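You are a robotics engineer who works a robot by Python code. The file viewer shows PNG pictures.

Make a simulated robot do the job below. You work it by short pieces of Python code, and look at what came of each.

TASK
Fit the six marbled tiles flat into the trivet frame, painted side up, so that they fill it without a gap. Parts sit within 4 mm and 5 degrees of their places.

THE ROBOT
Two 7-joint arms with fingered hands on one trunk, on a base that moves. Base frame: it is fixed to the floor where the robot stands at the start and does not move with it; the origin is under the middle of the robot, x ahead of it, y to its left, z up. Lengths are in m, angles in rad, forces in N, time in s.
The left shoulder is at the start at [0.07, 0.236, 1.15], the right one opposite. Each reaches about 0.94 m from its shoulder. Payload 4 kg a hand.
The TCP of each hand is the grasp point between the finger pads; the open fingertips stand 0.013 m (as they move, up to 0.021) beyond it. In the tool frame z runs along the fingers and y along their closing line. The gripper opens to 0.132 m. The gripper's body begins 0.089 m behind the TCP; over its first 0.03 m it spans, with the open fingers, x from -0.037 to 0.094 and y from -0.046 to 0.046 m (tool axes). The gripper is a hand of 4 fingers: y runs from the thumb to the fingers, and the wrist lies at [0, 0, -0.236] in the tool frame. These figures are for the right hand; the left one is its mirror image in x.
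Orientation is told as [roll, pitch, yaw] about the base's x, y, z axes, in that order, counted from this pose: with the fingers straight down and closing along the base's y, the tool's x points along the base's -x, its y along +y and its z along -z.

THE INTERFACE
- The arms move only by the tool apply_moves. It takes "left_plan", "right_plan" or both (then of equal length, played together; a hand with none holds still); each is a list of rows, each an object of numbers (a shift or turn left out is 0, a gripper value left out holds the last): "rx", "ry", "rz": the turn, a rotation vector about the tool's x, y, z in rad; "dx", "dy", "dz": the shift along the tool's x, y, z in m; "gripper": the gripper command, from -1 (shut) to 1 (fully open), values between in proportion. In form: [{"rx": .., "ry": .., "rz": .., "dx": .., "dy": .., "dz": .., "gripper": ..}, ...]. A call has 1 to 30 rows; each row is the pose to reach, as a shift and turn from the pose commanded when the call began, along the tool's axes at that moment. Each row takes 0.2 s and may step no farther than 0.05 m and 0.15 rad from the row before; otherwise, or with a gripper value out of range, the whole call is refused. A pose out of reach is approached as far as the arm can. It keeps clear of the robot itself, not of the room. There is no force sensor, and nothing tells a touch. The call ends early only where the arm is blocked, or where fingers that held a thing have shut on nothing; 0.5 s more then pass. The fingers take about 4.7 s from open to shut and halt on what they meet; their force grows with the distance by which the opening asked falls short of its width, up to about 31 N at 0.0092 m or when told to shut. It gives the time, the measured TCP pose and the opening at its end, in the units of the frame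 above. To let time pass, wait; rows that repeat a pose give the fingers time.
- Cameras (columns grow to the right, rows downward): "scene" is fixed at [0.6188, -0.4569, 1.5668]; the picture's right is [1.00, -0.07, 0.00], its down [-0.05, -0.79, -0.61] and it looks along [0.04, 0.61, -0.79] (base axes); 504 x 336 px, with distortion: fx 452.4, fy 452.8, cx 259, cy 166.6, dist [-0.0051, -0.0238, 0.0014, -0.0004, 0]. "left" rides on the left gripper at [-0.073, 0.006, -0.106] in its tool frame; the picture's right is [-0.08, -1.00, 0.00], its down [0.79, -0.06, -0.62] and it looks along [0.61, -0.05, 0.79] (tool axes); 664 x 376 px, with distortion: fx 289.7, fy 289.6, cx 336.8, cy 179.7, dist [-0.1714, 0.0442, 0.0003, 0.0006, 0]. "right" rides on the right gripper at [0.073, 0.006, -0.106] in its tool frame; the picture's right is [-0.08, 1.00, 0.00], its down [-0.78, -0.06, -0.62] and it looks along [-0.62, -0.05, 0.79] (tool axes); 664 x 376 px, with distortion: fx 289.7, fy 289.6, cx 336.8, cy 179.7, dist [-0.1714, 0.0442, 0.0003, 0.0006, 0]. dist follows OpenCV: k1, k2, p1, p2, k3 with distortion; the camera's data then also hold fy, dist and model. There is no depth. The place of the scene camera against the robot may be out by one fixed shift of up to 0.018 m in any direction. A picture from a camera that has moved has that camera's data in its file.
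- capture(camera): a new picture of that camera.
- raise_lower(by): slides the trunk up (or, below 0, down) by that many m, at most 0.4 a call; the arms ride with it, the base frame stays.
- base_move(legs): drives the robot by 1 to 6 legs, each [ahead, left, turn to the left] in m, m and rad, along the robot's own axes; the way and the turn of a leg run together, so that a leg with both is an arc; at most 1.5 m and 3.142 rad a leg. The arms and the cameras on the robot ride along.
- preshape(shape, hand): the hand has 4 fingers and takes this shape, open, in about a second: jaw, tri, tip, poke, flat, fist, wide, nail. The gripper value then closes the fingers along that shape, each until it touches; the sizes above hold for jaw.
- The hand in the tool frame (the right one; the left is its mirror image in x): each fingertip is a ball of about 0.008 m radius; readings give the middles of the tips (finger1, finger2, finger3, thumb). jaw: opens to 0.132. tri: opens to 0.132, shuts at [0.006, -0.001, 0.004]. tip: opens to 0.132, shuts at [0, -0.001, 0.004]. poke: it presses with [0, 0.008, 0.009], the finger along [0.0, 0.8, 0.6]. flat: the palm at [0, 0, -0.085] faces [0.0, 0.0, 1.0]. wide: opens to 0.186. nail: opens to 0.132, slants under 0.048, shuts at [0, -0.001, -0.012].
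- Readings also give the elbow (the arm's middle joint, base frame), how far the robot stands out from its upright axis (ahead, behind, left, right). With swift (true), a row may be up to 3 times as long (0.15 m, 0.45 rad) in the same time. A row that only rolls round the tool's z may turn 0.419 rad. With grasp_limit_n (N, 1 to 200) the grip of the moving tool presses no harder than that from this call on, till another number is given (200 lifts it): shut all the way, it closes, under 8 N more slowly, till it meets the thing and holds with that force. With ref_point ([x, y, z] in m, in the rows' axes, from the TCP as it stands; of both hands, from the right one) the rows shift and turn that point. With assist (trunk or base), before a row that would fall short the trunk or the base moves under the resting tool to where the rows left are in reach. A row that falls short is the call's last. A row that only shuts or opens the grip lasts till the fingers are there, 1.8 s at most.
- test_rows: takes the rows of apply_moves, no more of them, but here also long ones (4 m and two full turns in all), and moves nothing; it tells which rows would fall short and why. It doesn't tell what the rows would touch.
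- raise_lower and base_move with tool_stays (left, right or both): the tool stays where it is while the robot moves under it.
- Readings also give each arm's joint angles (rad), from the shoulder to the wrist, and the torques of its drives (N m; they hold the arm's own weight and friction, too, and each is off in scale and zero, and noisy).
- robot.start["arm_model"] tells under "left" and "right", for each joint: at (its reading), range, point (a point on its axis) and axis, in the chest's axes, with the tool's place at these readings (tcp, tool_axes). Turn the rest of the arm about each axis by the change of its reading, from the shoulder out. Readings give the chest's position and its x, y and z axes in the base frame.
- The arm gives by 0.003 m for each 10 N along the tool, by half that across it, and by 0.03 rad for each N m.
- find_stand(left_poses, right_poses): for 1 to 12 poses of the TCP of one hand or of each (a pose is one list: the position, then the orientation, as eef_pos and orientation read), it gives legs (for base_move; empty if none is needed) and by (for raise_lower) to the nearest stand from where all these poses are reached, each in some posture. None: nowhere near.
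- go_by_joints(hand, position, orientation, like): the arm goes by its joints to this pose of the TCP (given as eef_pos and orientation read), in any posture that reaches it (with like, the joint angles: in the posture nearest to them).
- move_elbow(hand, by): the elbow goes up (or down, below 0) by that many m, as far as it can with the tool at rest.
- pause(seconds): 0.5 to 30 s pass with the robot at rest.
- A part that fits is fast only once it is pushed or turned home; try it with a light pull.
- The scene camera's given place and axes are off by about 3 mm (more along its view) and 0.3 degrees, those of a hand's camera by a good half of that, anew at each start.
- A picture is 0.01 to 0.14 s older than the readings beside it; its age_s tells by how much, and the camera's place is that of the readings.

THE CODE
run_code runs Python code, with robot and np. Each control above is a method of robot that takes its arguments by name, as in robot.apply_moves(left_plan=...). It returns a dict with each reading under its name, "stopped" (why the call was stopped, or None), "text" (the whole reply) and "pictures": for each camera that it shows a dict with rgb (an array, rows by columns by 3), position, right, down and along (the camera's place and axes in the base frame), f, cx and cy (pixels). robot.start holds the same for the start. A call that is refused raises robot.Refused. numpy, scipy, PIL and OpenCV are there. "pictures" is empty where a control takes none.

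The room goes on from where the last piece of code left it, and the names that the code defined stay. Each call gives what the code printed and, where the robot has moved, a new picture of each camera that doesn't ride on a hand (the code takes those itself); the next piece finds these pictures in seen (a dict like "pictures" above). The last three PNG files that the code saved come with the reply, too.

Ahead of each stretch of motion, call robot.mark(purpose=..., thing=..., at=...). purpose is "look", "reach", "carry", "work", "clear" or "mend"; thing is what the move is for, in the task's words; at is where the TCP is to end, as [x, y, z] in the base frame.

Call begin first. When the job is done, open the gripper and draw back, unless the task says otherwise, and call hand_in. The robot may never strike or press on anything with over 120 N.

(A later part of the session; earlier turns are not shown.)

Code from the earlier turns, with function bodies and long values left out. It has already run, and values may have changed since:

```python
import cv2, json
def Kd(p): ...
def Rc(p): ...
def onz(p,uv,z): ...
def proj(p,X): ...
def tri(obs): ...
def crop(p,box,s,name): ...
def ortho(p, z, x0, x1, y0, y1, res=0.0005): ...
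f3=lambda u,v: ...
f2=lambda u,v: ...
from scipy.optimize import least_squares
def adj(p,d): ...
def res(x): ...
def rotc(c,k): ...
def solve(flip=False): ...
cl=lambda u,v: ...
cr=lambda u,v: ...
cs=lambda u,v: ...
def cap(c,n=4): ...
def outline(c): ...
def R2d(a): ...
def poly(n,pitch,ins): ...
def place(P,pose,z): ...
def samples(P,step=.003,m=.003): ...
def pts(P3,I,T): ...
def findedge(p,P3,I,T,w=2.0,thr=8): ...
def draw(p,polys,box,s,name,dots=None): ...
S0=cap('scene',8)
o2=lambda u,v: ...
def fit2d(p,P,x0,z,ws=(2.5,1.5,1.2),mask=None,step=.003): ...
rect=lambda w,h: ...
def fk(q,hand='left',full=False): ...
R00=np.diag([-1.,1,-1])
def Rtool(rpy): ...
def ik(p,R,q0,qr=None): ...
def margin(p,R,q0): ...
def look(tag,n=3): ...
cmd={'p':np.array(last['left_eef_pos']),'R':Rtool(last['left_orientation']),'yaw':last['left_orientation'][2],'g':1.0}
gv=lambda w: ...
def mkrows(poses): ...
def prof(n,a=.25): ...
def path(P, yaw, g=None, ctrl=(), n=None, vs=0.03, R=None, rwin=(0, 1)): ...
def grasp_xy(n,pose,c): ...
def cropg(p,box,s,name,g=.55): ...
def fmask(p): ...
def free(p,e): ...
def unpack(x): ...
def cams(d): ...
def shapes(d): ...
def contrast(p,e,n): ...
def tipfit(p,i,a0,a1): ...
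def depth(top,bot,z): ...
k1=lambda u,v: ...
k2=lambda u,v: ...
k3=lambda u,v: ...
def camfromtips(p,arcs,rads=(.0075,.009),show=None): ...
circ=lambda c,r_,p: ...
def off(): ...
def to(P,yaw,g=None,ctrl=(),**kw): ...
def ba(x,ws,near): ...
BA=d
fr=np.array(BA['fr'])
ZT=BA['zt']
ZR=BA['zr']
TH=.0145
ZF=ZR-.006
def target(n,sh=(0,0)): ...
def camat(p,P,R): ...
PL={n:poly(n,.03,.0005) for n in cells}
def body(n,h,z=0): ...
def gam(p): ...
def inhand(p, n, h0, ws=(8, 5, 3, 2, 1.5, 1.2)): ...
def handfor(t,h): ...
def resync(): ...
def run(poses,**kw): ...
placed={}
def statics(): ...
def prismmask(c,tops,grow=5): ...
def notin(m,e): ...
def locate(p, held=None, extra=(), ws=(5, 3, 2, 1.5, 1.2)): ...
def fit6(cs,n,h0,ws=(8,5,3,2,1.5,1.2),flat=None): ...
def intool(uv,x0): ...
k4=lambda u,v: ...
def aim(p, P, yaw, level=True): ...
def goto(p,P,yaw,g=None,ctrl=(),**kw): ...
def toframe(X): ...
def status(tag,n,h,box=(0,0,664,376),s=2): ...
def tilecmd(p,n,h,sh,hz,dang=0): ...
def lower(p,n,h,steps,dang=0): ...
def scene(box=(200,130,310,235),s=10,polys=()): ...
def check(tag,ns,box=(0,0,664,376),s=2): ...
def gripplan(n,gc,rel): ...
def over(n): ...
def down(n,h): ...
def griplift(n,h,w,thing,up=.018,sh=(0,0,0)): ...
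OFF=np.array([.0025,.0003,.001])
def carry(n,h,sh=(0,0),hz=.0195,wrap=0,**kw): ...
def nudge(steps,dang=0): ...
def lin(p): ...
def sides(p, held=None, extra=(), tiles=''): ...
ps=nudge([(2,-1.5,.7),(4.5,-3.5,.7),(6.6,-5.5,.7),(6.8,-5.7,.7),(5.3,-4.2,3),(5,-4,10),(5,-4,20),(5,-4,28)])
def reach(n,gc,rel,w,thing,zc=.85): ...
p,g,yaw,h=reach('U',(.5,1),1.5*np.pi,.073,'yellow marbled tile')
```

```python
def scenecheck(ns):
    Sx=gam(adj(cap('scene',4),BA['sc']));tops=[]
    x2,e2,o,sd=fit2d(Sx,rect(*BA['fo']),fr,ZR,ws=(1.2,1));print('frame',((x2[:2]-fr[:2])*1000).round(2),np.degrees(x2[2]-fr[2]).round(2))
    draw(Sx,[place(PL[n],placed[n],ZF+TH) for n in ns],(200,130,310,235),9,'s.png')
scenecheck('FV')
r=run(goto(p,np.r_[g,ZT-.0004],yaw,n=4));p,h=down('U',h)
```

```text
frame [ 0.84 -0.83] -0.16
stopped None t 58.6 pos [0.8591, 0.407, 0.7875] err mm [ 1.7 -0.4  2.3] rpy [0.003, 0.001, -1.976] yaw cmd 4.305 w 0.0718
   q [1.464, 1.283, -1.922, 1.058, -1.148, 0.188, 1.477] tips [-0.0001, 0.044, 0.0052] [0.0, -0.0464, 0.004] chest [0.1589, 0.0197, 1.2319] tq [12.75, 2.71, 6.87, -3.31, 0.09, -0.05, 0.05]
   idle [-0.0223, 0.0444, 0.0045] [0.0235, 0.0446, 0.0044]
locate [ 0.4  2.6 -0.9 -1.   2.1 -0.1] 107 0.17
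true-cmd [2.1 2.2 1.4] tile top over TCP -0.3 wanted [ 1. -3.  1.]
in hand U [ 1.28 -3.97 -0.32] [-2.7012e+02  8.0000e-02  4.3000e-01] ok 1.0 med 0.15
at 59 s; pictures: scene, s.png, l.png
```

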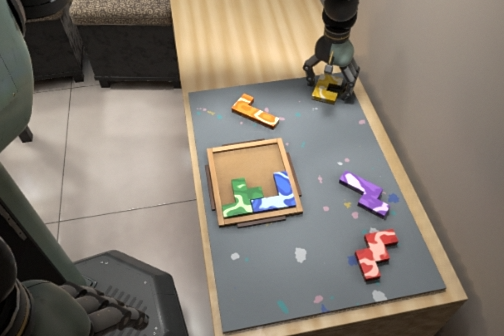

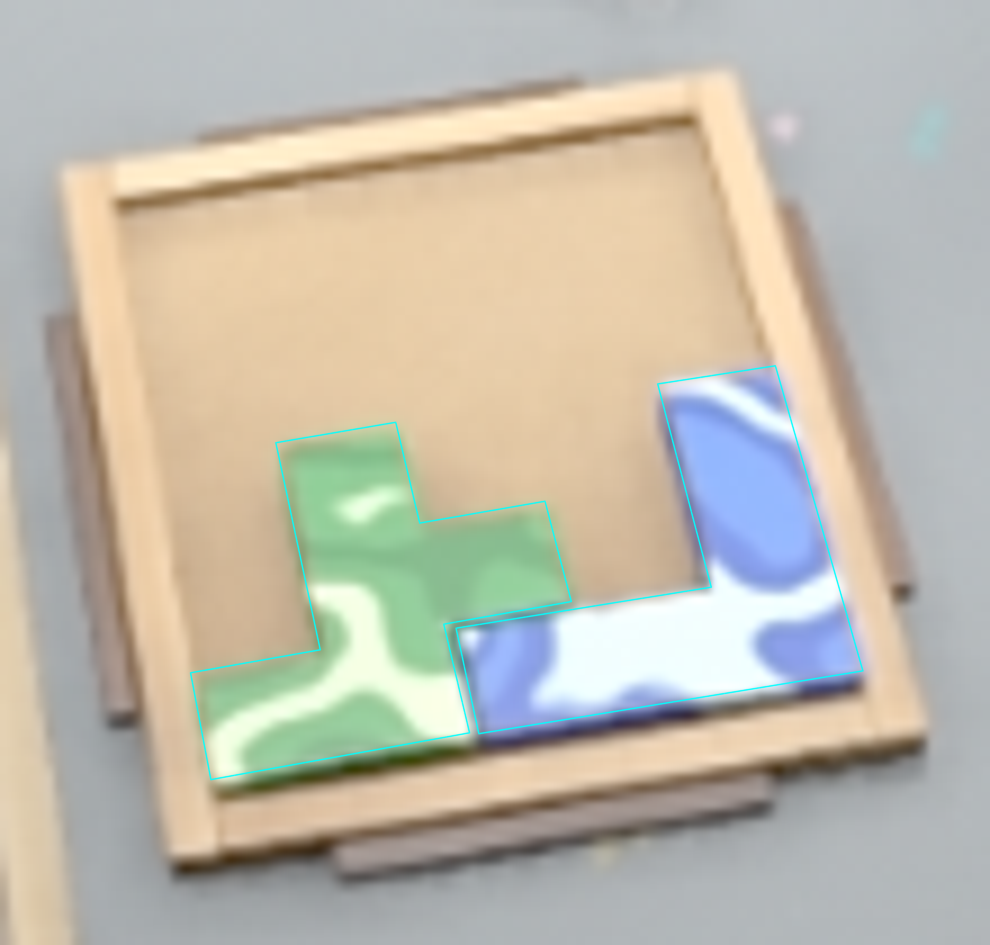

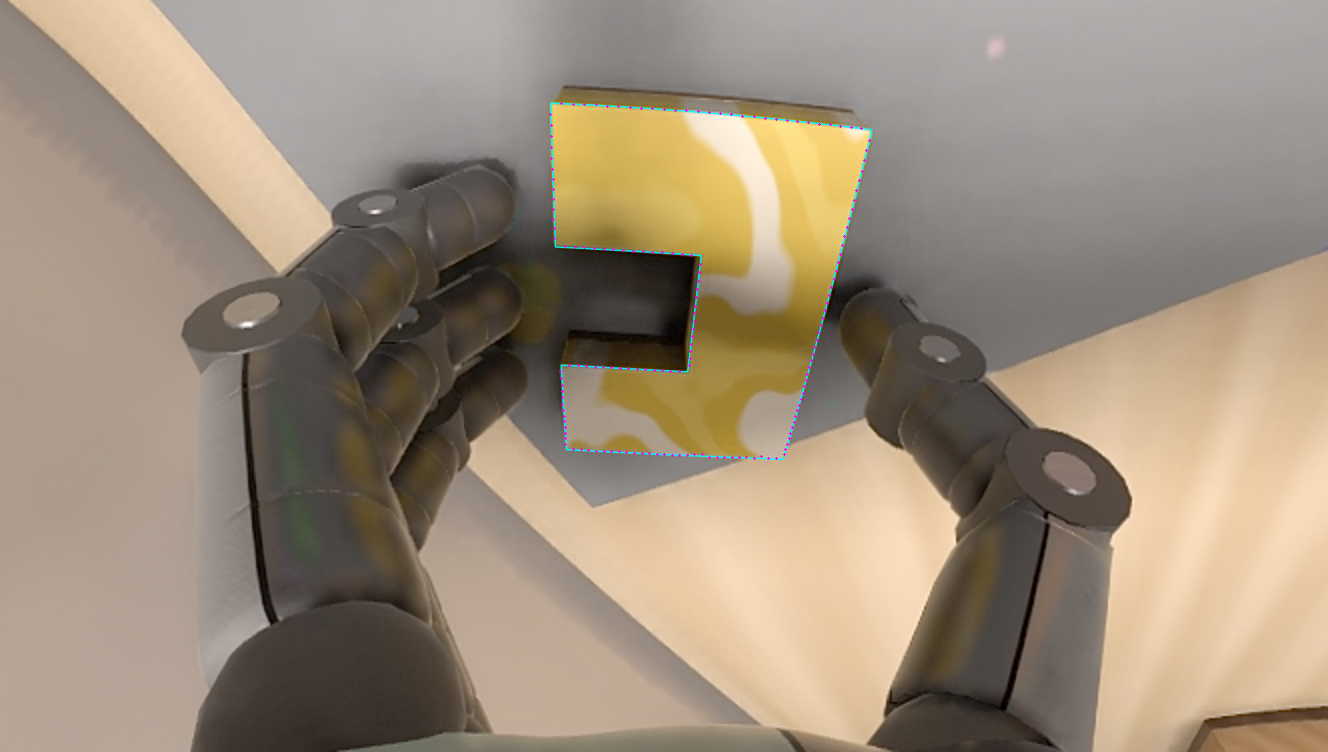

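```python
fr0=np.array(BA['fr'])
def framefit(Sx):
    return fit2d(lin(adj(Sx,BA['sc'])),rect(*BA['fo']),fr0,ZR,ws=(1.2,1,1),step=.0015)[0]
base_f=framefit({k:v for k,v in S0.items() if k not in('g_','l_')})
def setframe(new):
    global fr
    for n in placed:
        placed[n]=np.r_[new[:2]+R2d(new[2]-fr[2])@(placed[n][:2]-fr[:2]),placed[n][2]+new[2]-fr[2]]
    fr=np.array(new)
def updframe():
    d=framefit(cap('scene',6))-base_f;print('frame moved',(d[:2]*1000).round(2),np.degrees(d[2]).round(2));setframe(fr0+d)
updframe()
BA['fi']=np.array([.1515,.1815]);BA['fo']=np.array([.1745,.2045])
h[3]+=2*np.pi
p,h=griplift('U',h,.053,'yellow marbled tile',sh=(0,0,-.0006))
```

```text
frame moved [ 0.9 -0.6] -0.15
stopped None t 59.9 pos [0.8598, 0.4086, 0.7866] err mm [2.4 1.2 2. ] rpy [0.003, 0.001, -1.976] yaw cmd 4.305 w 0.0524
   q [1.463, 1.286, -1.922, 1.061, -1.147, 0.187, 1.477] tips [-0.0007, 0.0277, 0.0036] [0.0005, -0.0352, 0.0027] chest [0.1589, 0.0198, 1.2319] tq [12.78, 1.99, 7.29, -2.84, -0.17, -0.03, 0.08]
   idle [-0.0234, 0.0366, 0.0048] [0.0232, 0.0357, 0.0051]
in hand U [ 1.46 -0.96  1.12] [89.97 -0.   -0.51] ok 0.84 med 0.17
stopped None t 61.1 pos [0.8583, 0.4054, 0.8017] err mm [ 0.9 -2.  -0.9] rpy [0.003, 0.001, -1.978] yaw cmd 4.305 w 0.0541
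   q [1.499, 1.306, -1.906, 1.086, -1.196, 0.166, 1.47] tips [0.0001, 0.0327, 0.005] [-0.0001, -0.0368, 0.0039] chest [0.1589, 0.0197, 1.2319] tq [13.06, 2.08, 7.51, -2.97, -0.08, -0.04, 0.11]
   idle [-0.023, 0.0358, 0.005] [0.0232, 0.0357, 0.0051]
in hand U [ 1.48 -2.36  0.44] [90.08 -0.13  0.13] ok 0.88 med 0.2
at 61 s; pictures: scene, l.png
```

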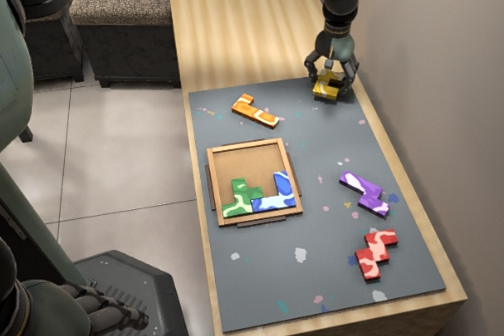

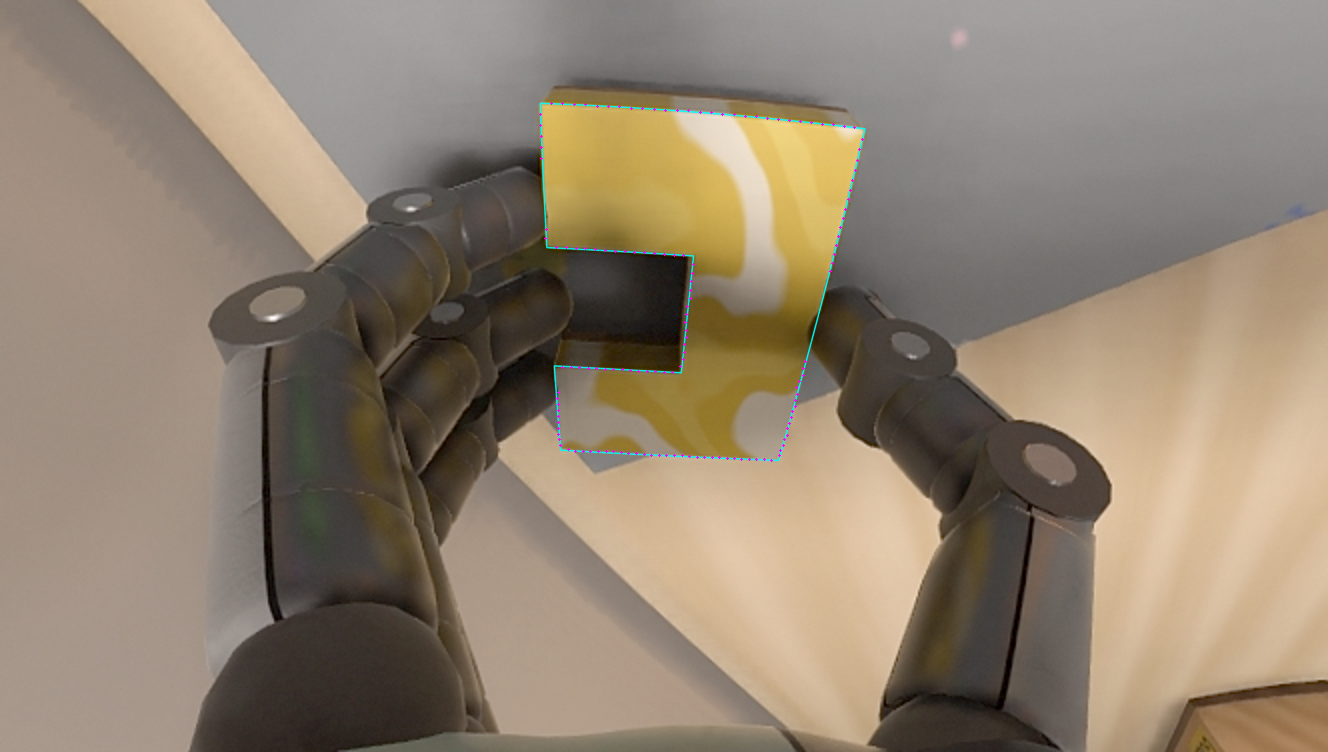

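```python
def carry(n,h,sh=(0,0),hz=.0195,wrap=0,g=None,**kw):
    xy,yaw=handfor(target(n,sh),h);yaw+=wrap;P=np.r_[xy,ZF+TH+hz-h[2]]-OFF
    ps=path(P,yaw,ctrl=[np.r_[cmd['p'][:2]*.95+P[:2]*.05,.82],np.r_[P[:2],.82]],**kw);ps=[(a,b,g) for a,b,_ in ps]
    t=robot.test_rows(left_plan=mkrows(ps));print(len(ps),round(np.degrees(yaw),1),t['text'][:30])
    assert t['text'].startswith('every');return run(ps)
OFF=np.array([.0022,.001,.001])
r=carry('U',h,(0,.0005),g=gv(.0495));p,h=status('U hover','U',h)
```

```text
26 97.4 every row is in reach
left fin
stopped None t 66.5 pos [0.6883, 0.1835, 0.8104] err mm [-0.5  1.4  0.6] rpy [0.003, -0.006, 1.704] yaw cmd 1.699 w 0.0522
   q [1.609, 1.3, -1.99, 2.04, -1.227, -0.161, -0.239] tips [-0.0003, 0.0284, 0.0041] [0.0005, -0.0359, 0.0039] chest [0.158, 0.0185, 1.2332] tq [10.97, -0.97, 7.82, -0.64, -0.06, 0.04, 0.11]
   idle [-0.023, 0.0358, 0.005] [0.0225, 0.036, 0.0062]
in hand U [ 1.53 -1.66  0.35] [ 9.005e+01 -6.000e-02 -1.700e-01] ok 0.87 med 0.21
locate [ 2.6 -0.2 -0.2 -1.8  1.1  1.8] 244 0.14
true-cmd [2.1 1.2 0.4] [0.21 0.28 0.36]
tile off its place (frame axes) mm [-0.79  0.86] deg 0.33 underside over floor [19.  19.1 18.9 18.9 18.7 18.8 18.6 18.5]
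at 66 s; pictures: scene, l.png
```

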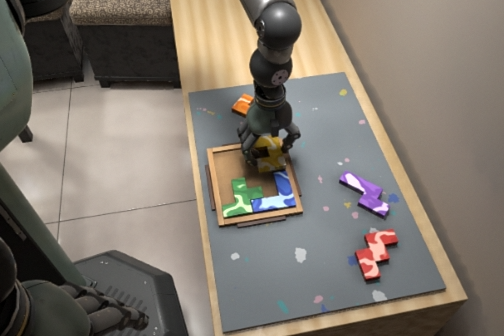

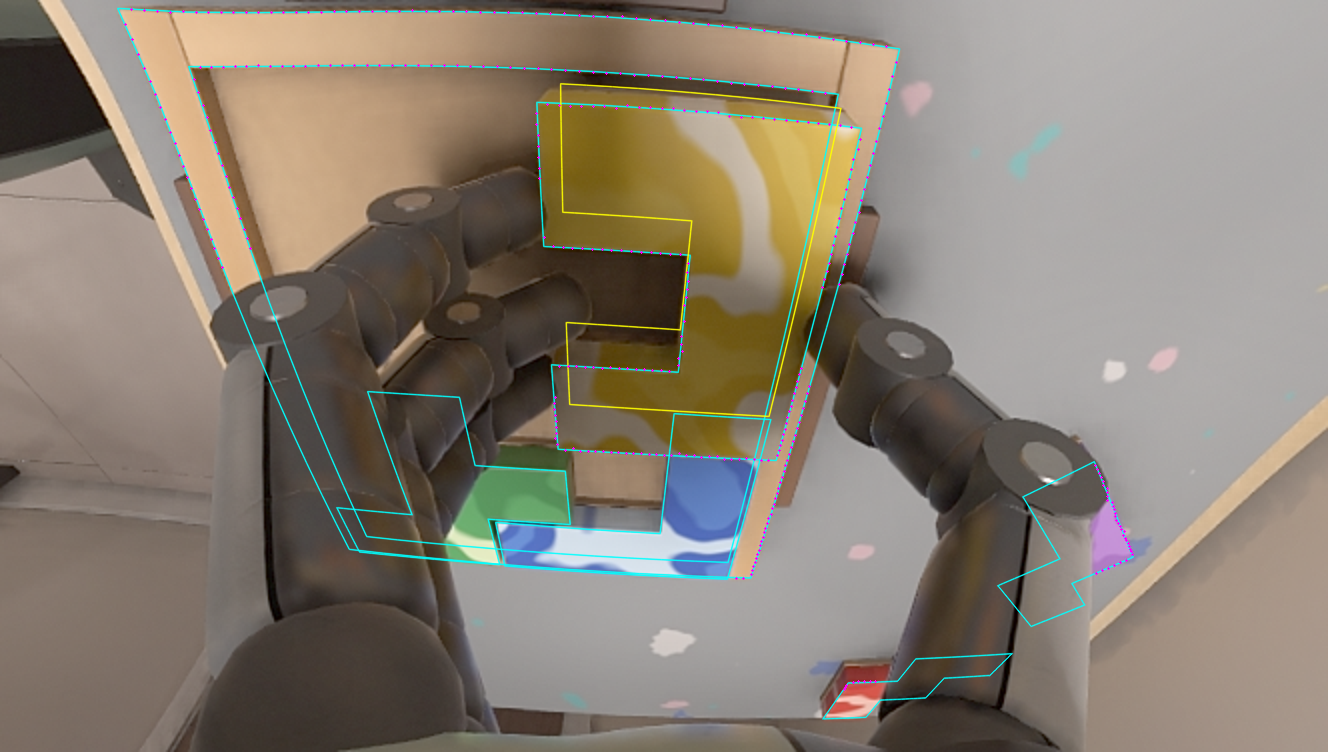

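```python
r=run(lower(p,'U',h,[(-.6,.8,16.5),(-.4,.7,12.5),(-.3,.1,8.5),(-.3,-.1,5.5),(-.1,0,4.0)]));p,h=status('U down','U',h)
```

```text
stopped None t 67.6 pos [0.6907, 0.1829, 0.797] err mm [1.2 1.5 1.9] rpy [-0.003, 0.005, 1.697] yaw cmd 1.694 w 0.0522
   q [1.576, 1.295, -1.998, 2.019, -1.178, -0.182, -0.269] tips [-0.0003, 0.0284, 0.0041] [0.0005, -0.0359, 0.0039] chest [0.158, 0.0186, 1.2332] tq [11.35, -0.34, 8.02, -0.44, 0.01, -0.05, -0.01]
   idle [-0.023, 0.0358, 0.005] [0.0225, 0.036, 0.0062]
in hand U [ 1.55 -1.63  0.39] [ 9.001e+01 -2.000e-02 -3.000e-01] ok 0.86 med 0.18
locate [ 1.7 -0.5 -0.9 -1.4  2.  -1.2] 222 0.15
true-cmd [2.9 1.  1.1] [-0.05  0.03  0.12]
tile off its place (frame axes) mm [ 0.73 -0.43] deg -0.28 underside over floor [4.6 4.3 4.5 4.6 4.8 4.6 4.8 5.2]
at 68 s; pictures: scene, l.png
```

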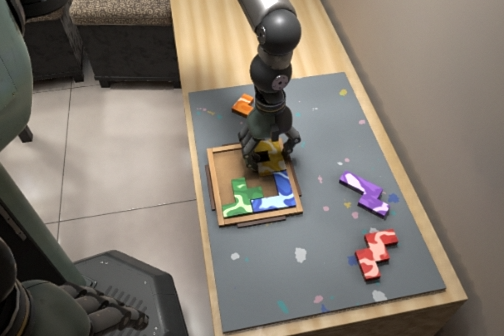

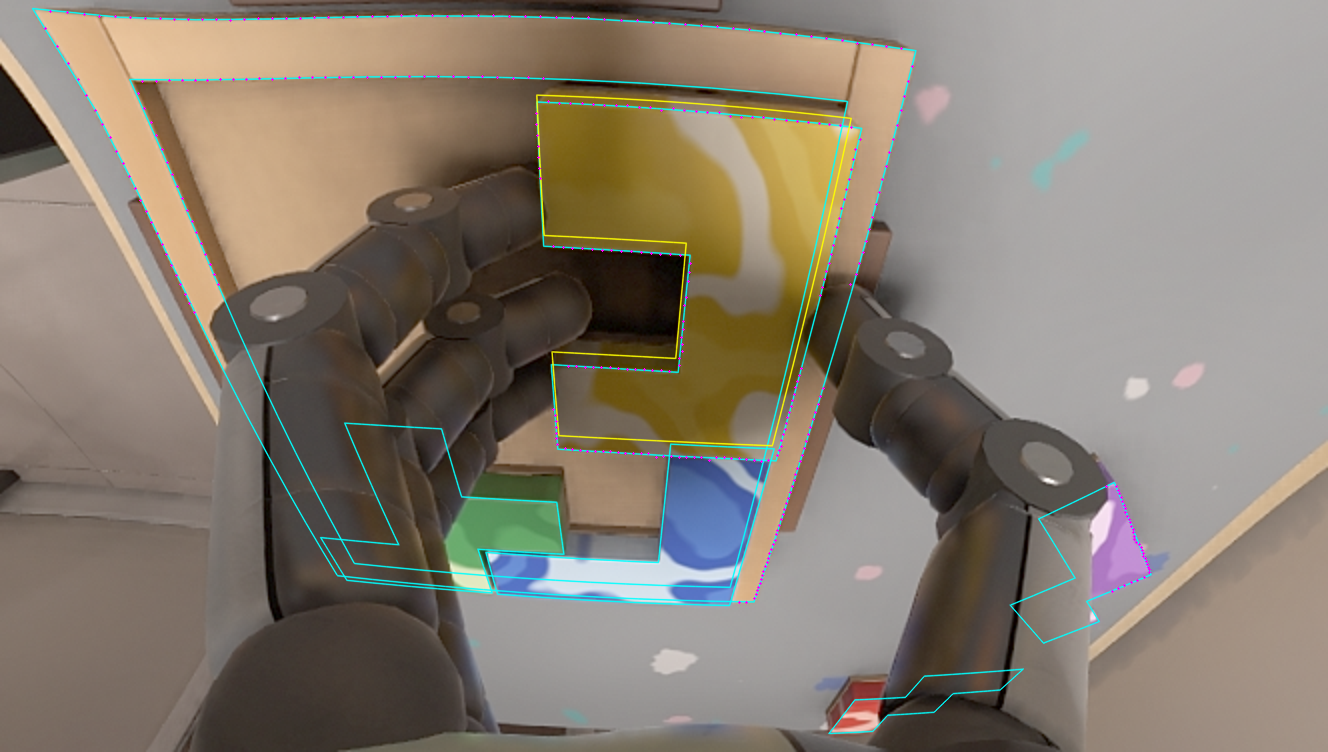

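```python
ps=lower(p,'U',h,[(.7,.2,4.1),(.7,.7,3.9)],dang=np.radians(.1));r=run(ps)
def release(n,w,thing,up=.028,dz=.0003):
    robot.mark(purpose='clear',thing=thing,at=[*map(float,cmd['p']+[0,0,up])])
    return run([(cmd['p'],cmd['R'],gv(w)),(cmd['p']+[0,0,dz],cmd['R'],gv(w+.007))]+(path(cmd['p']+[0,0,up],cmd['yaw'],R=cmd['R'],n=4) if up else []))
r=release('U',.0595,'yellow marbled tile')
placed['U']=target('U',(.0007,.0005));p=check('U left','UVF',(120,0,480,280),4)
```

```text
stopped None t 68.8 pos [0.6906, 0.1831, 0.7949] err mm [1.2 0.7 0.7] rpy [0.006, -0.004, 1.697] yaw cmd 1.7 w 0.0517
   q [1.574, 1.283, -1.998, 2.007, -1.187, -0.173, -0.267] tips [-0.0003, 0.0284, 0.0041] [0.0005, -0.0359, 0.0039] chest [0.1576, 0.0189, 1.2332] tq [11.38, -0.57, 7.75, -1.06, 0.0, -0.26, 0.03]
   idle [-0.023, 0.0358, 0.005] [0.0225, 0.036, 0.0062]
stopped None t 71.5 pos [0.6914, 0.1829, 0.8227] err mm [2.  0.5 0.5] rpy [0.006, -0.003, 1.697] yaw cmd 1.7 w 0.0663
   q [1.621, 1.309, -1.957, 2.049, -1.267, -0.138, -0.241] tips [0.0006, 0.0411, 0.0051] [-0.0007, -0.0425, 0.0045] chest [0.1582, 0.0188, 1.2333] tq [11.59, -1.23, 7.41, -0.85, -0.22, -0.02, 0.03]
   idle [-0.023, 0.0423, 0.0045] [0.0228, 0.0419, 0.0059]
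locate [ 1.6 -1.   0.3  0.9  0.5 -0.8] 201 0.13
true-cmd [ 3.6 -0.5  0.8] [ 0.18  0.12 -0.23]
fit6 U [0.6939 0.1843 0.7913] [ 1.8754e+02 -5.3000e-01 -9.0000e-02] [np.float64(0.98)] 0.15
  6dof U [ 0.74 -0.15] 0.09 top over floor 14.0
  flat U [0.72 0.03] 0.02 0.96 0.37
fit6 V [0.7012 0.0822 0.7913] [97.15  0.27  0.28] [np.float64(0.99)] 0.15
  6dof V [ 0.7  -0.39] -0.31 top over floor 14.0
  flat V [0.55 0.21] -0.36 0.99 0.39
fit6 F [0.6274 0.0795 0.7903] [188.57  -4.4   -1.53] [np.float64(0.39)] 0.16
  6dof F [-0.83  0.52] 1.12 top over floor 13.0
  flat F [-1.08  0.73] 1.21 0.38 0.3
at 72 s; pictures: scene, l.png
```

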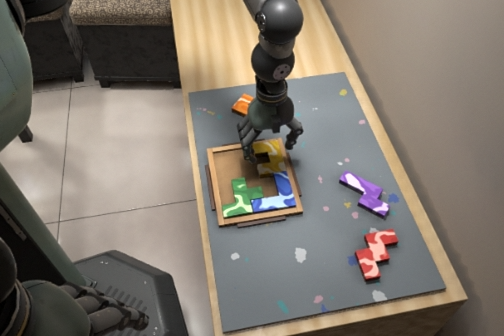

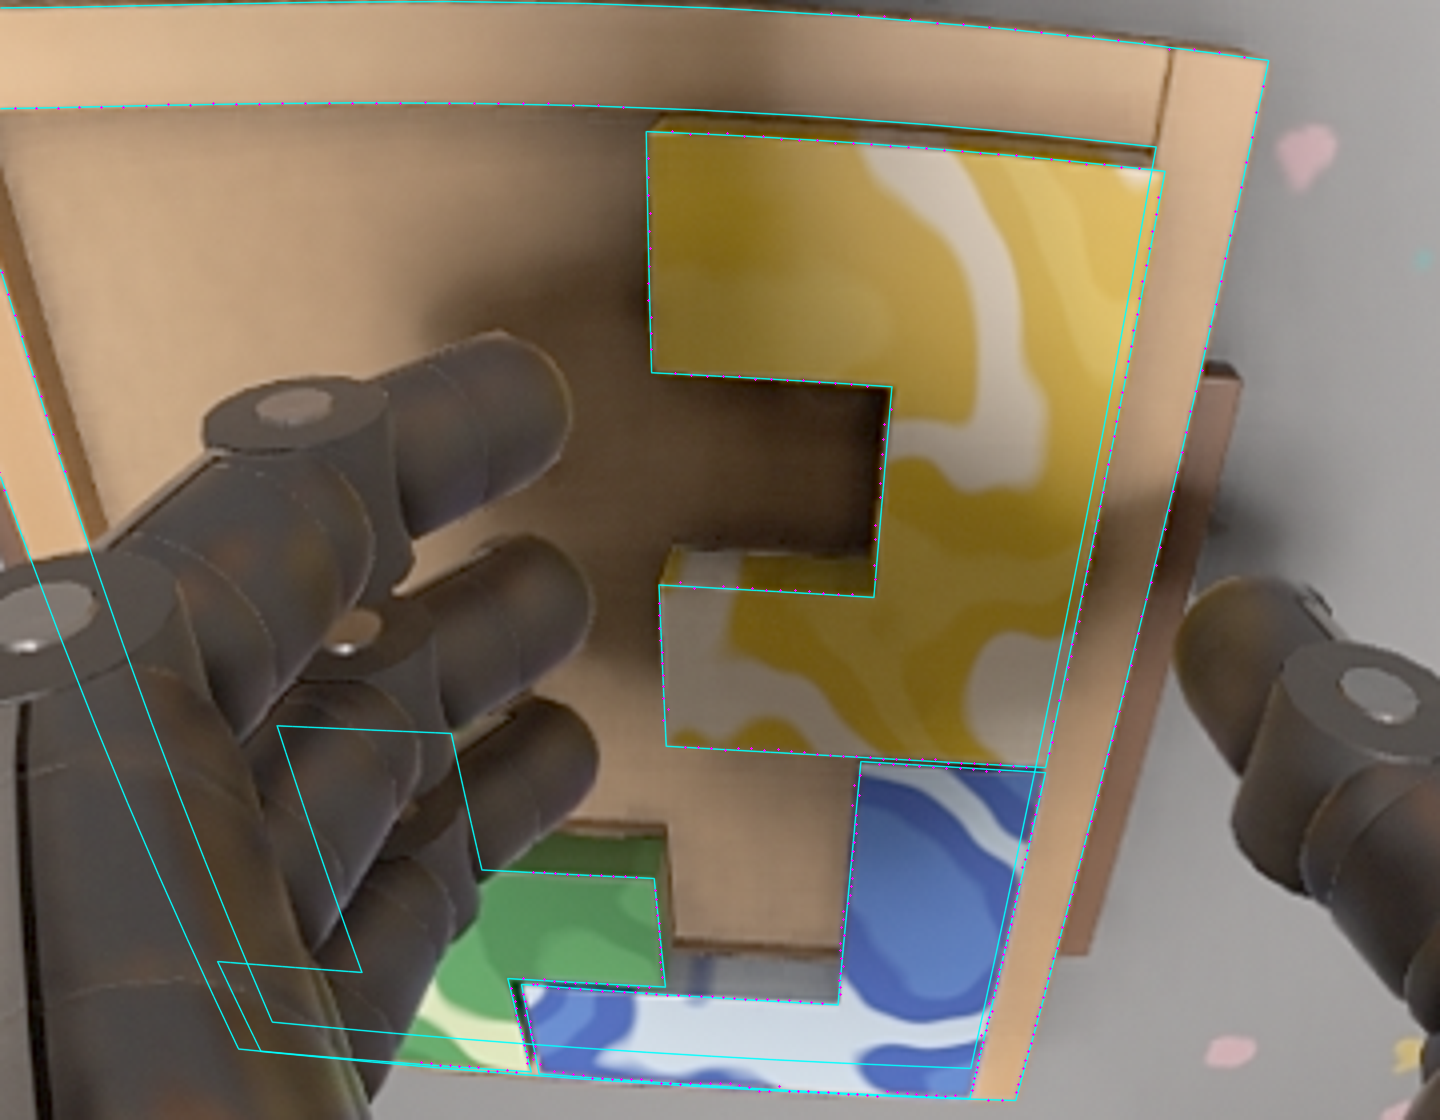

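```python
p,g,yaw,h=reach('N',(1.1,1),0,.043,'purple marbled tile')
updframe()
```

```text
24 -37.9 every row is in reach
left fingertips at the last pose, as now bent (base frame): [[0.927, 0.118, 0.
stopped None t 76.8 pos [0.8829, 0.0978, 0.8132] err mm [ 1.2 -1.6  1.2] rpy [0.003, 0.006, -0.662] yaw cmd -0.661 w 0.0437
   q [1.71, 0.733, -2.243, 1.204, -1.059, 0.293, -2.806] tips [0.0003, 0.0287, 0.0053] [-0.0005, -0.0312, 0.0031] chest [0.1586, 0.0174, 1.23] tq [21.93, -0.84, 6.97, -3.76, -0.24, -0.09, 0.09]
   idle [-0.0228, 0.0301, 0.005] [0.023, 0.0292, 0.0052]
locate [-0.1  2.  -1.3  0.8  1.4 -2.2] 165 0.15
true-cmd [ 1.2  0.4 -0.1] [ 0.39  0.24 -0.15]
fit6 N [0.889  0.0811 0.7862] [-37.97  -0.49   0.28] [np.float64(0.86)] 0.17
tile moved [-0.1  0.  -0. ] -0.07
frame moved [ 0.95 -0.55] -0.09
at 77 s; pictures: scene, l.png
```

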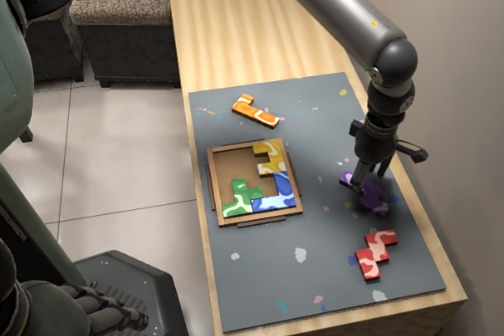

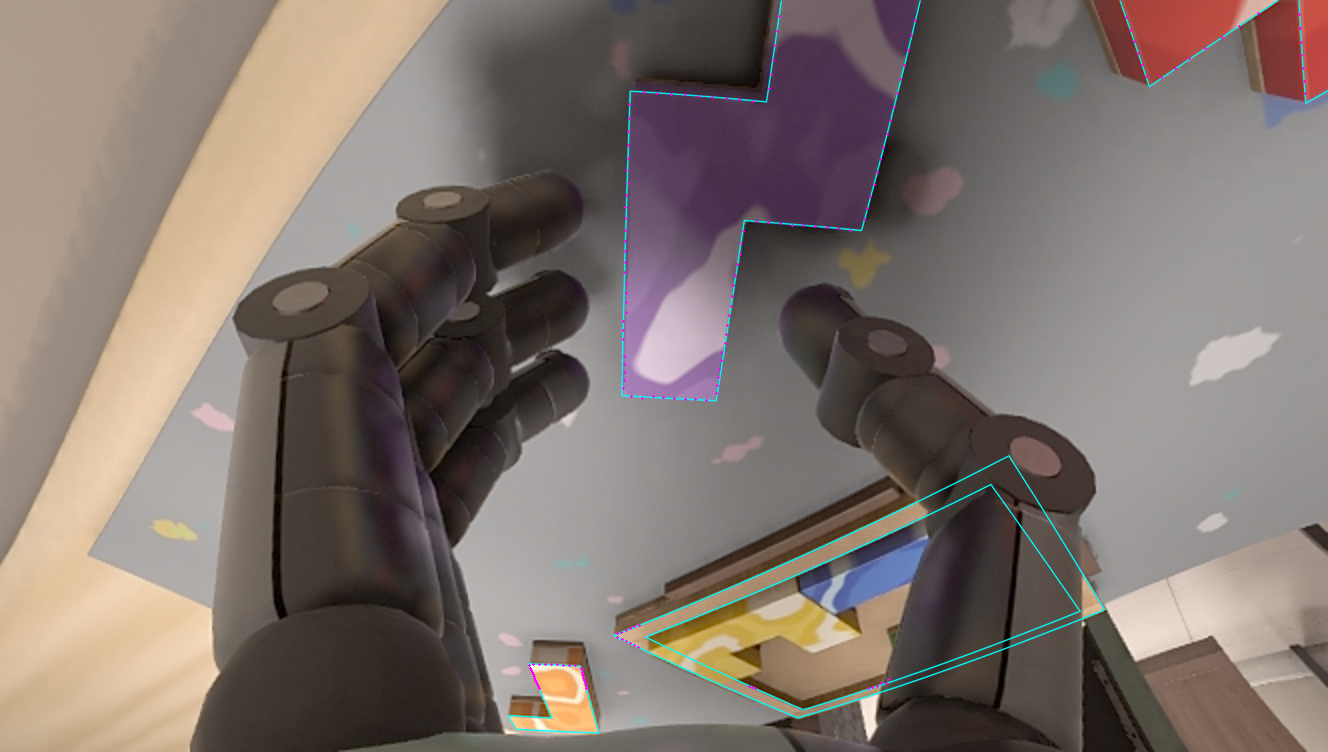

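```python
r=run(goto(p,np.r_[g,ZT-.001],yaw,n=4));p,h=down('N',h)
```

```text
stopped None t 78.0 pos [0.8831, 0.0986, 0.7854] err mm [ 0.4 -1.4  0.1] rpy [-0.003, -0.004, -0.657] yaw cmd -0.659 w 0.0437
   q [1.655, 0.73, -2.238, 1.18, -1.007, 0.276, -2.798] tips [0.0003, 0.0287, 0.0053] [-0.0005, -0.0312, 0.0031] chest [0.1586, 0.0173, 1.23] tq [20.65, -0.17, 7.03, -3.73, 0.05, -0.21, 0.17]
   idle [-0.0228, 0.0301, 0.005] [0.023, 0.0292, 0.0052]
locate [-0.3  2.3  0.6  3.5  0.2 -2.4] 112 0.23
true-cmd [0.2 0.9 0.7] tile top over TCP 0.2 wanted [ 16. -12.   1.]
in hand N [ 16.6  -12.08  -0.79] [-0.34  0.71 -0.38] ok 0.88 med 0.21
at 78 s; pictures: scene, l.png
```

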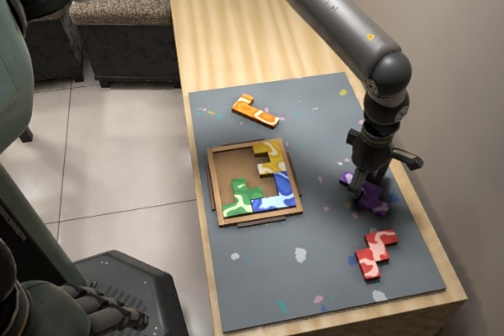

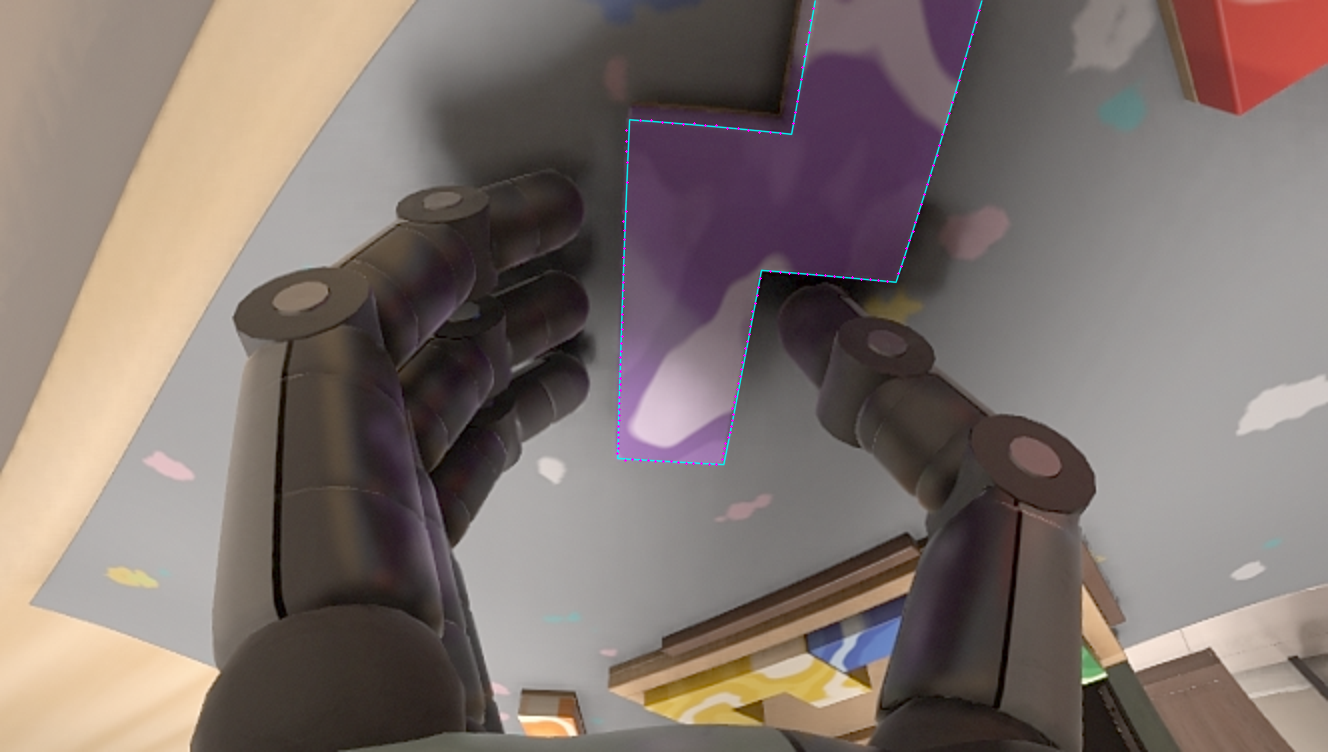

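```python
p,h=griplift('N',h,.0225,'purple marbled tile',sh=(0,0,-.0008))
```

```text
stopped None t 79.3 pos [0.8822, 0.0982, 0.7855] err mm [-0.5 -1.8  1. ] rpy [-0.001, -0.007, -0.656] yaw cmd -0.659 w 0.0274
   q [1.653, 0.728, -2.238, 1.176, -1.005, 0.276, -2.798] tips [0.0001, 0.0204, 0.0055] [0.0007, -0.0215, 0.0032] chest [0.1585, 0.0174, 1.23] tq [21.06, -0.45, 6.6, -3.65, -0.05, -0.03, 0.09]
   idle [-0.0226, 0.0211, 0.005] [0.0236, 0.0209, 0.005]
in hand N [ 16.35 -10.55   1.67] [-0.33  0.39 -0.4 ] ok 0.68 med 0.19
stopped None t 80.5 pos [0.8841, 0.1005, 0.8022] err mm [ 1.4  0.5 -0.3] rpy [-0.003, -0.007, -0.656] yaw cmd -0.659 w 0.0262
   q [1.689, 0.745, -2.236, 1.208, -1.035, 0.276, -2.798] tips [0.0004, 0.0198, 0.0052] [0.0007, -0.0215, 0.0032] chest [0.1586, 0.0175, 1.23] tq [21.45, -1.96, 7.22, -4.04, -0.13, 0.09, 0.09]
   idle [-0.0229, 0.0204, 0.0059] [0.0236, 0.0209, 0.005]
in hand N [18.9  -9.94  0.65] [  0.98   4.67 -12.7 ] ok 0.57 med 0.39
at 81 s; pictures: scene, l.png
```

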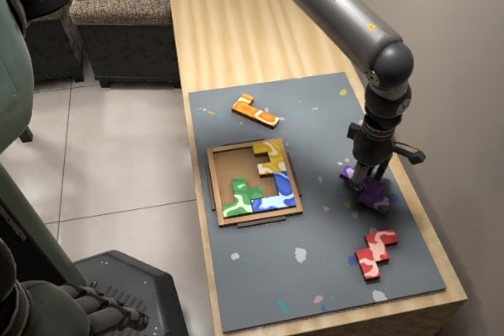

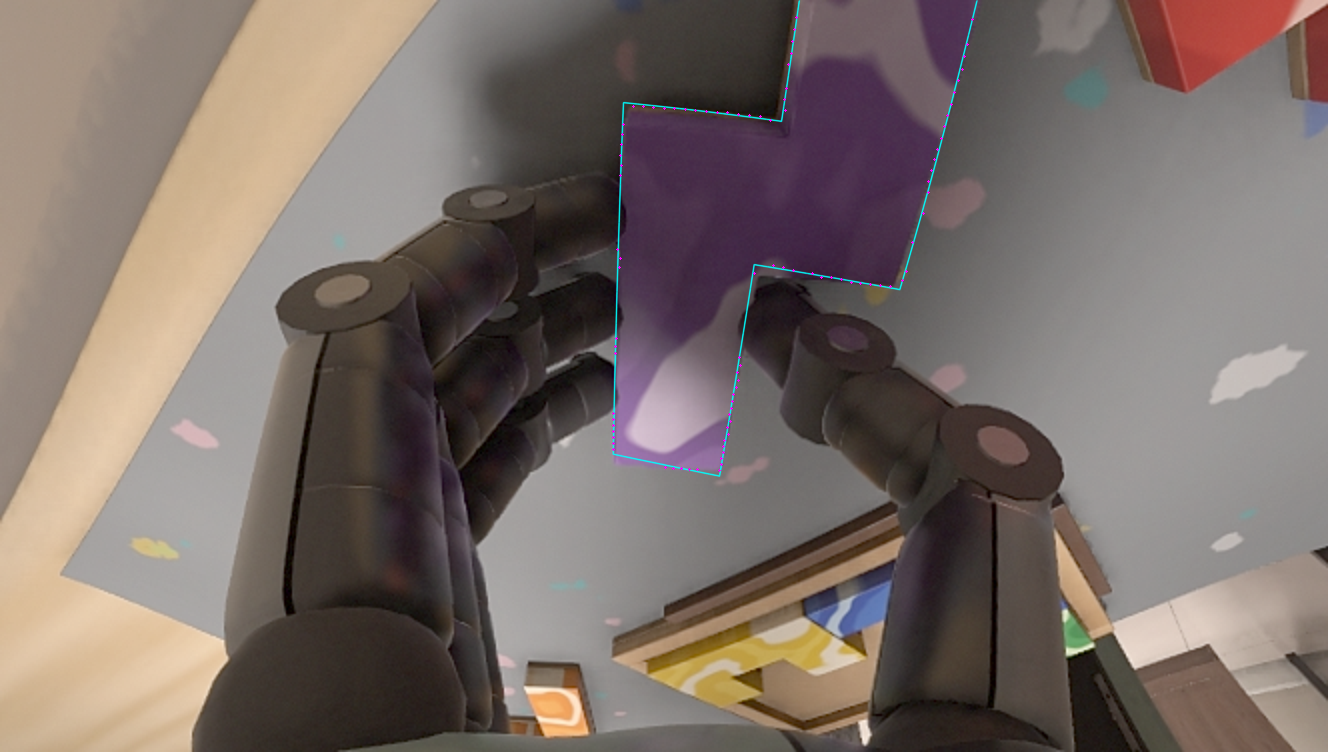

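```python
def inhand(p,n,h0,ws=(3,2,1.5,1.2),quiet=False):
    fmask(p);c=camat(gam(p),np.zeros(3),R00);h=np.array(h0,float);I,T=samples(PL[n],.002,.002)
    for w in ws:
        w=min(w,3)
        top=body(n,h);e,nn,ok=findedge(c,top,I,T,w,2.5);ok&=free(p,e);k=contrast(p,e,nn)*.35
        Q=np.concatenate([np.linspace(top[i],top[(i+1)%len(top)],8) for i in range(len(top))]);m=np.zeros((376,664),np.uint8)
        cv2.fillPoly(m,[proj(c,Q).round().astype(np.int32)],1);m=cv2.dilate(m,np.ones((9,9),np.uint8))>0
        eb,nb,okb=findedge(c,body(n,h,-TH),I,T,min(w,2),3.5);okb&=free(p,eb)&notin(m,proj(c,pts(body(n,h,-TH),I,T)))
        r=least_squares(lambda h:np.r_[(((proj(c,pts(body(n,h),I,T))-e)*nn).sum(1)+k)[ok],.3*(((proj(c,pts(body(n,h,-TH),I,T))-eb)*nb).sum(1))[okb],(h[4:]-h0[4:])/.05],h,loss='cauchy',f_scale=max(.4,w/5),x_scale=[1,1,1,20,20,20]);h=r.x
    print('in hand',n,(h[:3]*1000).round(2).tolist(),np.degrees(h[3:]).round(2).tolist(),'ok',ok.mean().round(2),'med',np.median(abs(r.fun)).round(2))
    return h,c,np.r_[e[ok],eb[okb]]
h=np.r_[.01635,-.01055,.0013,np.radians([-.33,1,-.4])]
h,c,e=inhand(p,'N',h);draw(c,[body('N',h),(body('N',h,-TH),(255,255,0))],(240,0,520,250),4,'l.png',e)
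```

```text
in hand N [16.41, -10.97, 1.23] [-0.33, 0.72, -0.32] ok 0.68 med 0.13
at 81 s; pictures: l.png
```

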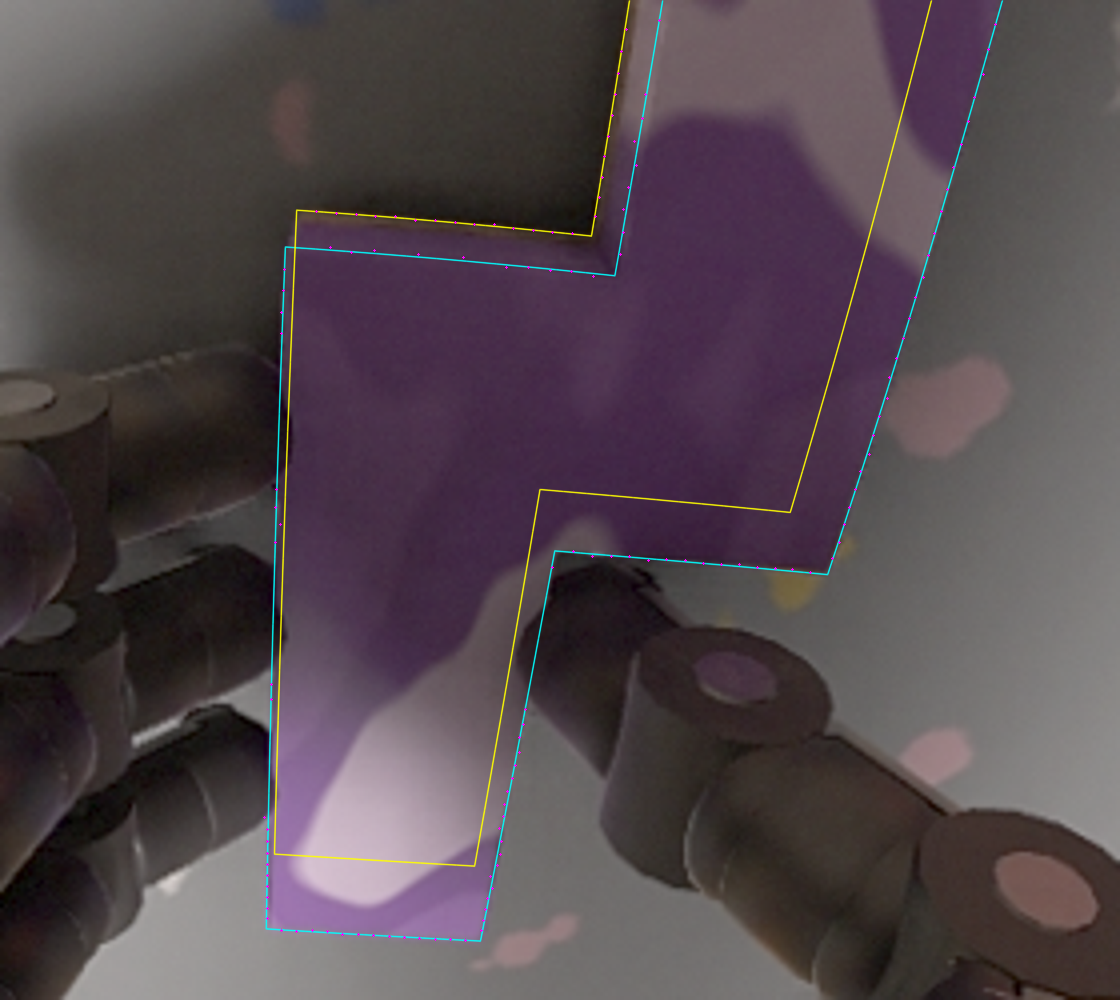

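```python
OFF=np.array([.0012,.0003,.0005])
r=carry('N',h,(0,.0002),hz=.018);p,h=status('N hover','N',h)
```

```text
13 7.8 every row is in reach
left fin
stopped None t 83.6 pos [0.6123, 0.2041, 0.8083] err mm [-0.1  1.1  0.2] rpy [0.002, 0.004, 0.133] yaw cmd 0.137 w 0.0262
   q [1.71, 1.433, -2.164, 2.279, -1.206, -0.274, -1.73] tips [-0.0001, 0.0215, 0.0052] [0.0007, -0.0215, 0.0032] chest [0.1593, 0.0188, 1.2343] tq [7.87, -1.29, 7.03, -0.23, 0.02, -0.01, 0.02]
   idle [-0.0229, 0.0204, 0.0059] [0.0236, 0.0209, 0.005]
in hand N [16.23, -11.06, 0.96] [-0.36, 0.73, 0.65] ok 0.71 med 0.2
locate [ 1.1 -0.8  0.6 -0.5 -0.7  1. ] 70 0.11
true-cmd [1.  0.3 0.8] [ 0.05  0.2  -0.16]
tile off its place (frame axes) mm [-0.61  0.26] deg -0.19 underside over floor [18.9 18.  17.6 16.6 17.  17.5 17.9 19.3]
at 84 s; pictures: scene, l.png
```

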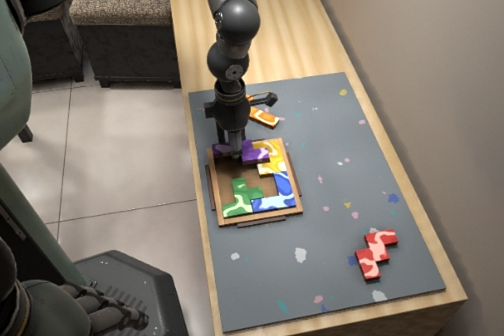

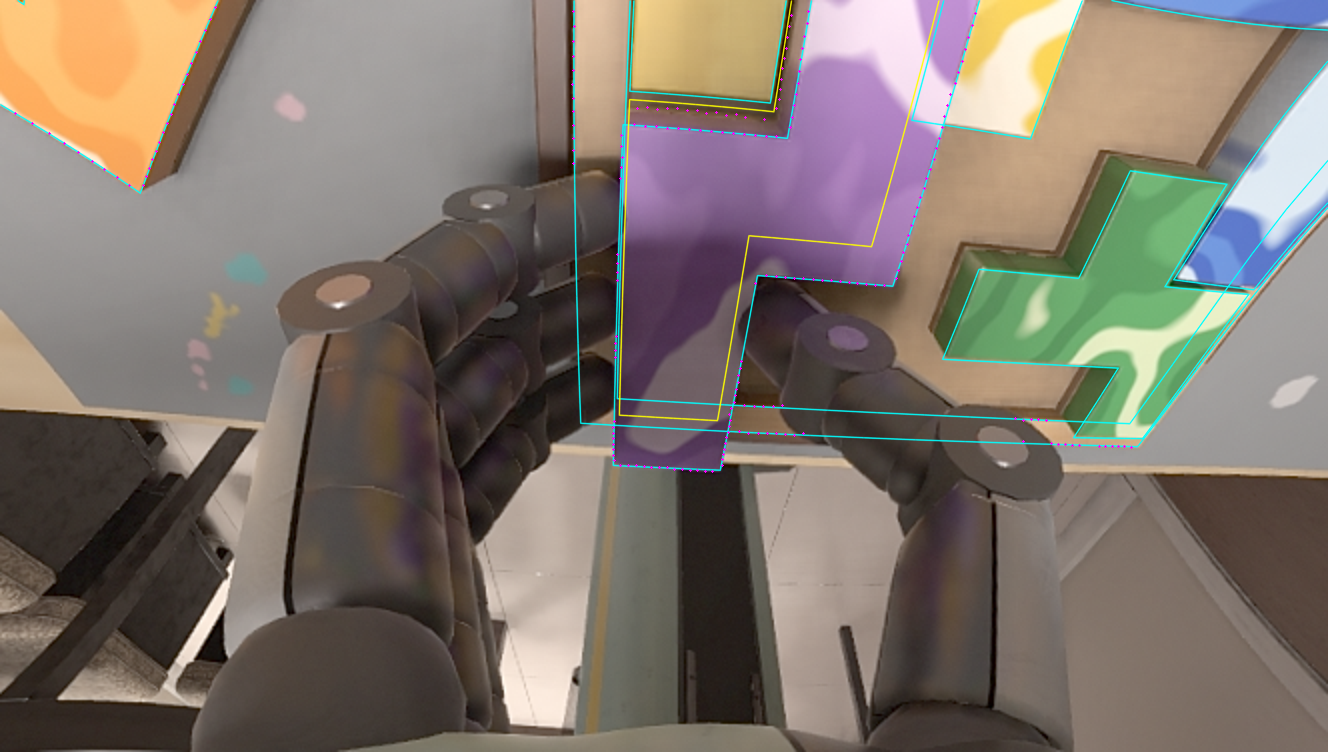

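```python
def gapview(p,n,h,box,s,name='c.png'):
    c=camat(gam(p),p['P'],p['R']);M=p['R']@R00
    draw(c,[(p['P']+body(n,h,-TH)@M.T,(255,0,0))]+[place(PL[k],placed[k],ZF+TH) for k in placed]+[(place(rect(*BA['fi']),fr,ZR),(0,255,0))],box,s,name)
gapview(p,'N',h,(270,0,560,110),5)
cropg(p,(270,0,560,110),5,'c2.png',.7)
def refit(p,k,held=None):
    c=camat(gam(p),p['P'],p['R']);m=prismmask(c,[p['P']+body(*held)@(p['R']@R00).T] if held else [],7)
    x2,e2,o,sd=fit2d(c,PL[k],placed[k],ZF+TH,ws=(1.5,1.2),mask=lambda e:free(p,e)&notin(m,e),step=.002);t=target(k)
    print('  flat',k,((x2[:2]-t[:2])@R2d(fr[2])*1000).round(2),np.degrees(x2[2]-t[2]).round(2),round(o,2),round(sd,2));return x2
refit(p,'U',('N',h));refit(p,'F',('N',h))
```

```text
flat U [ 1.28 -0.27] -0.1 0.26 0.11
  flat F [-0.71  0.01] 0.95 1.0 0.21
at 84 s; pictures: c.png, c2.png
```

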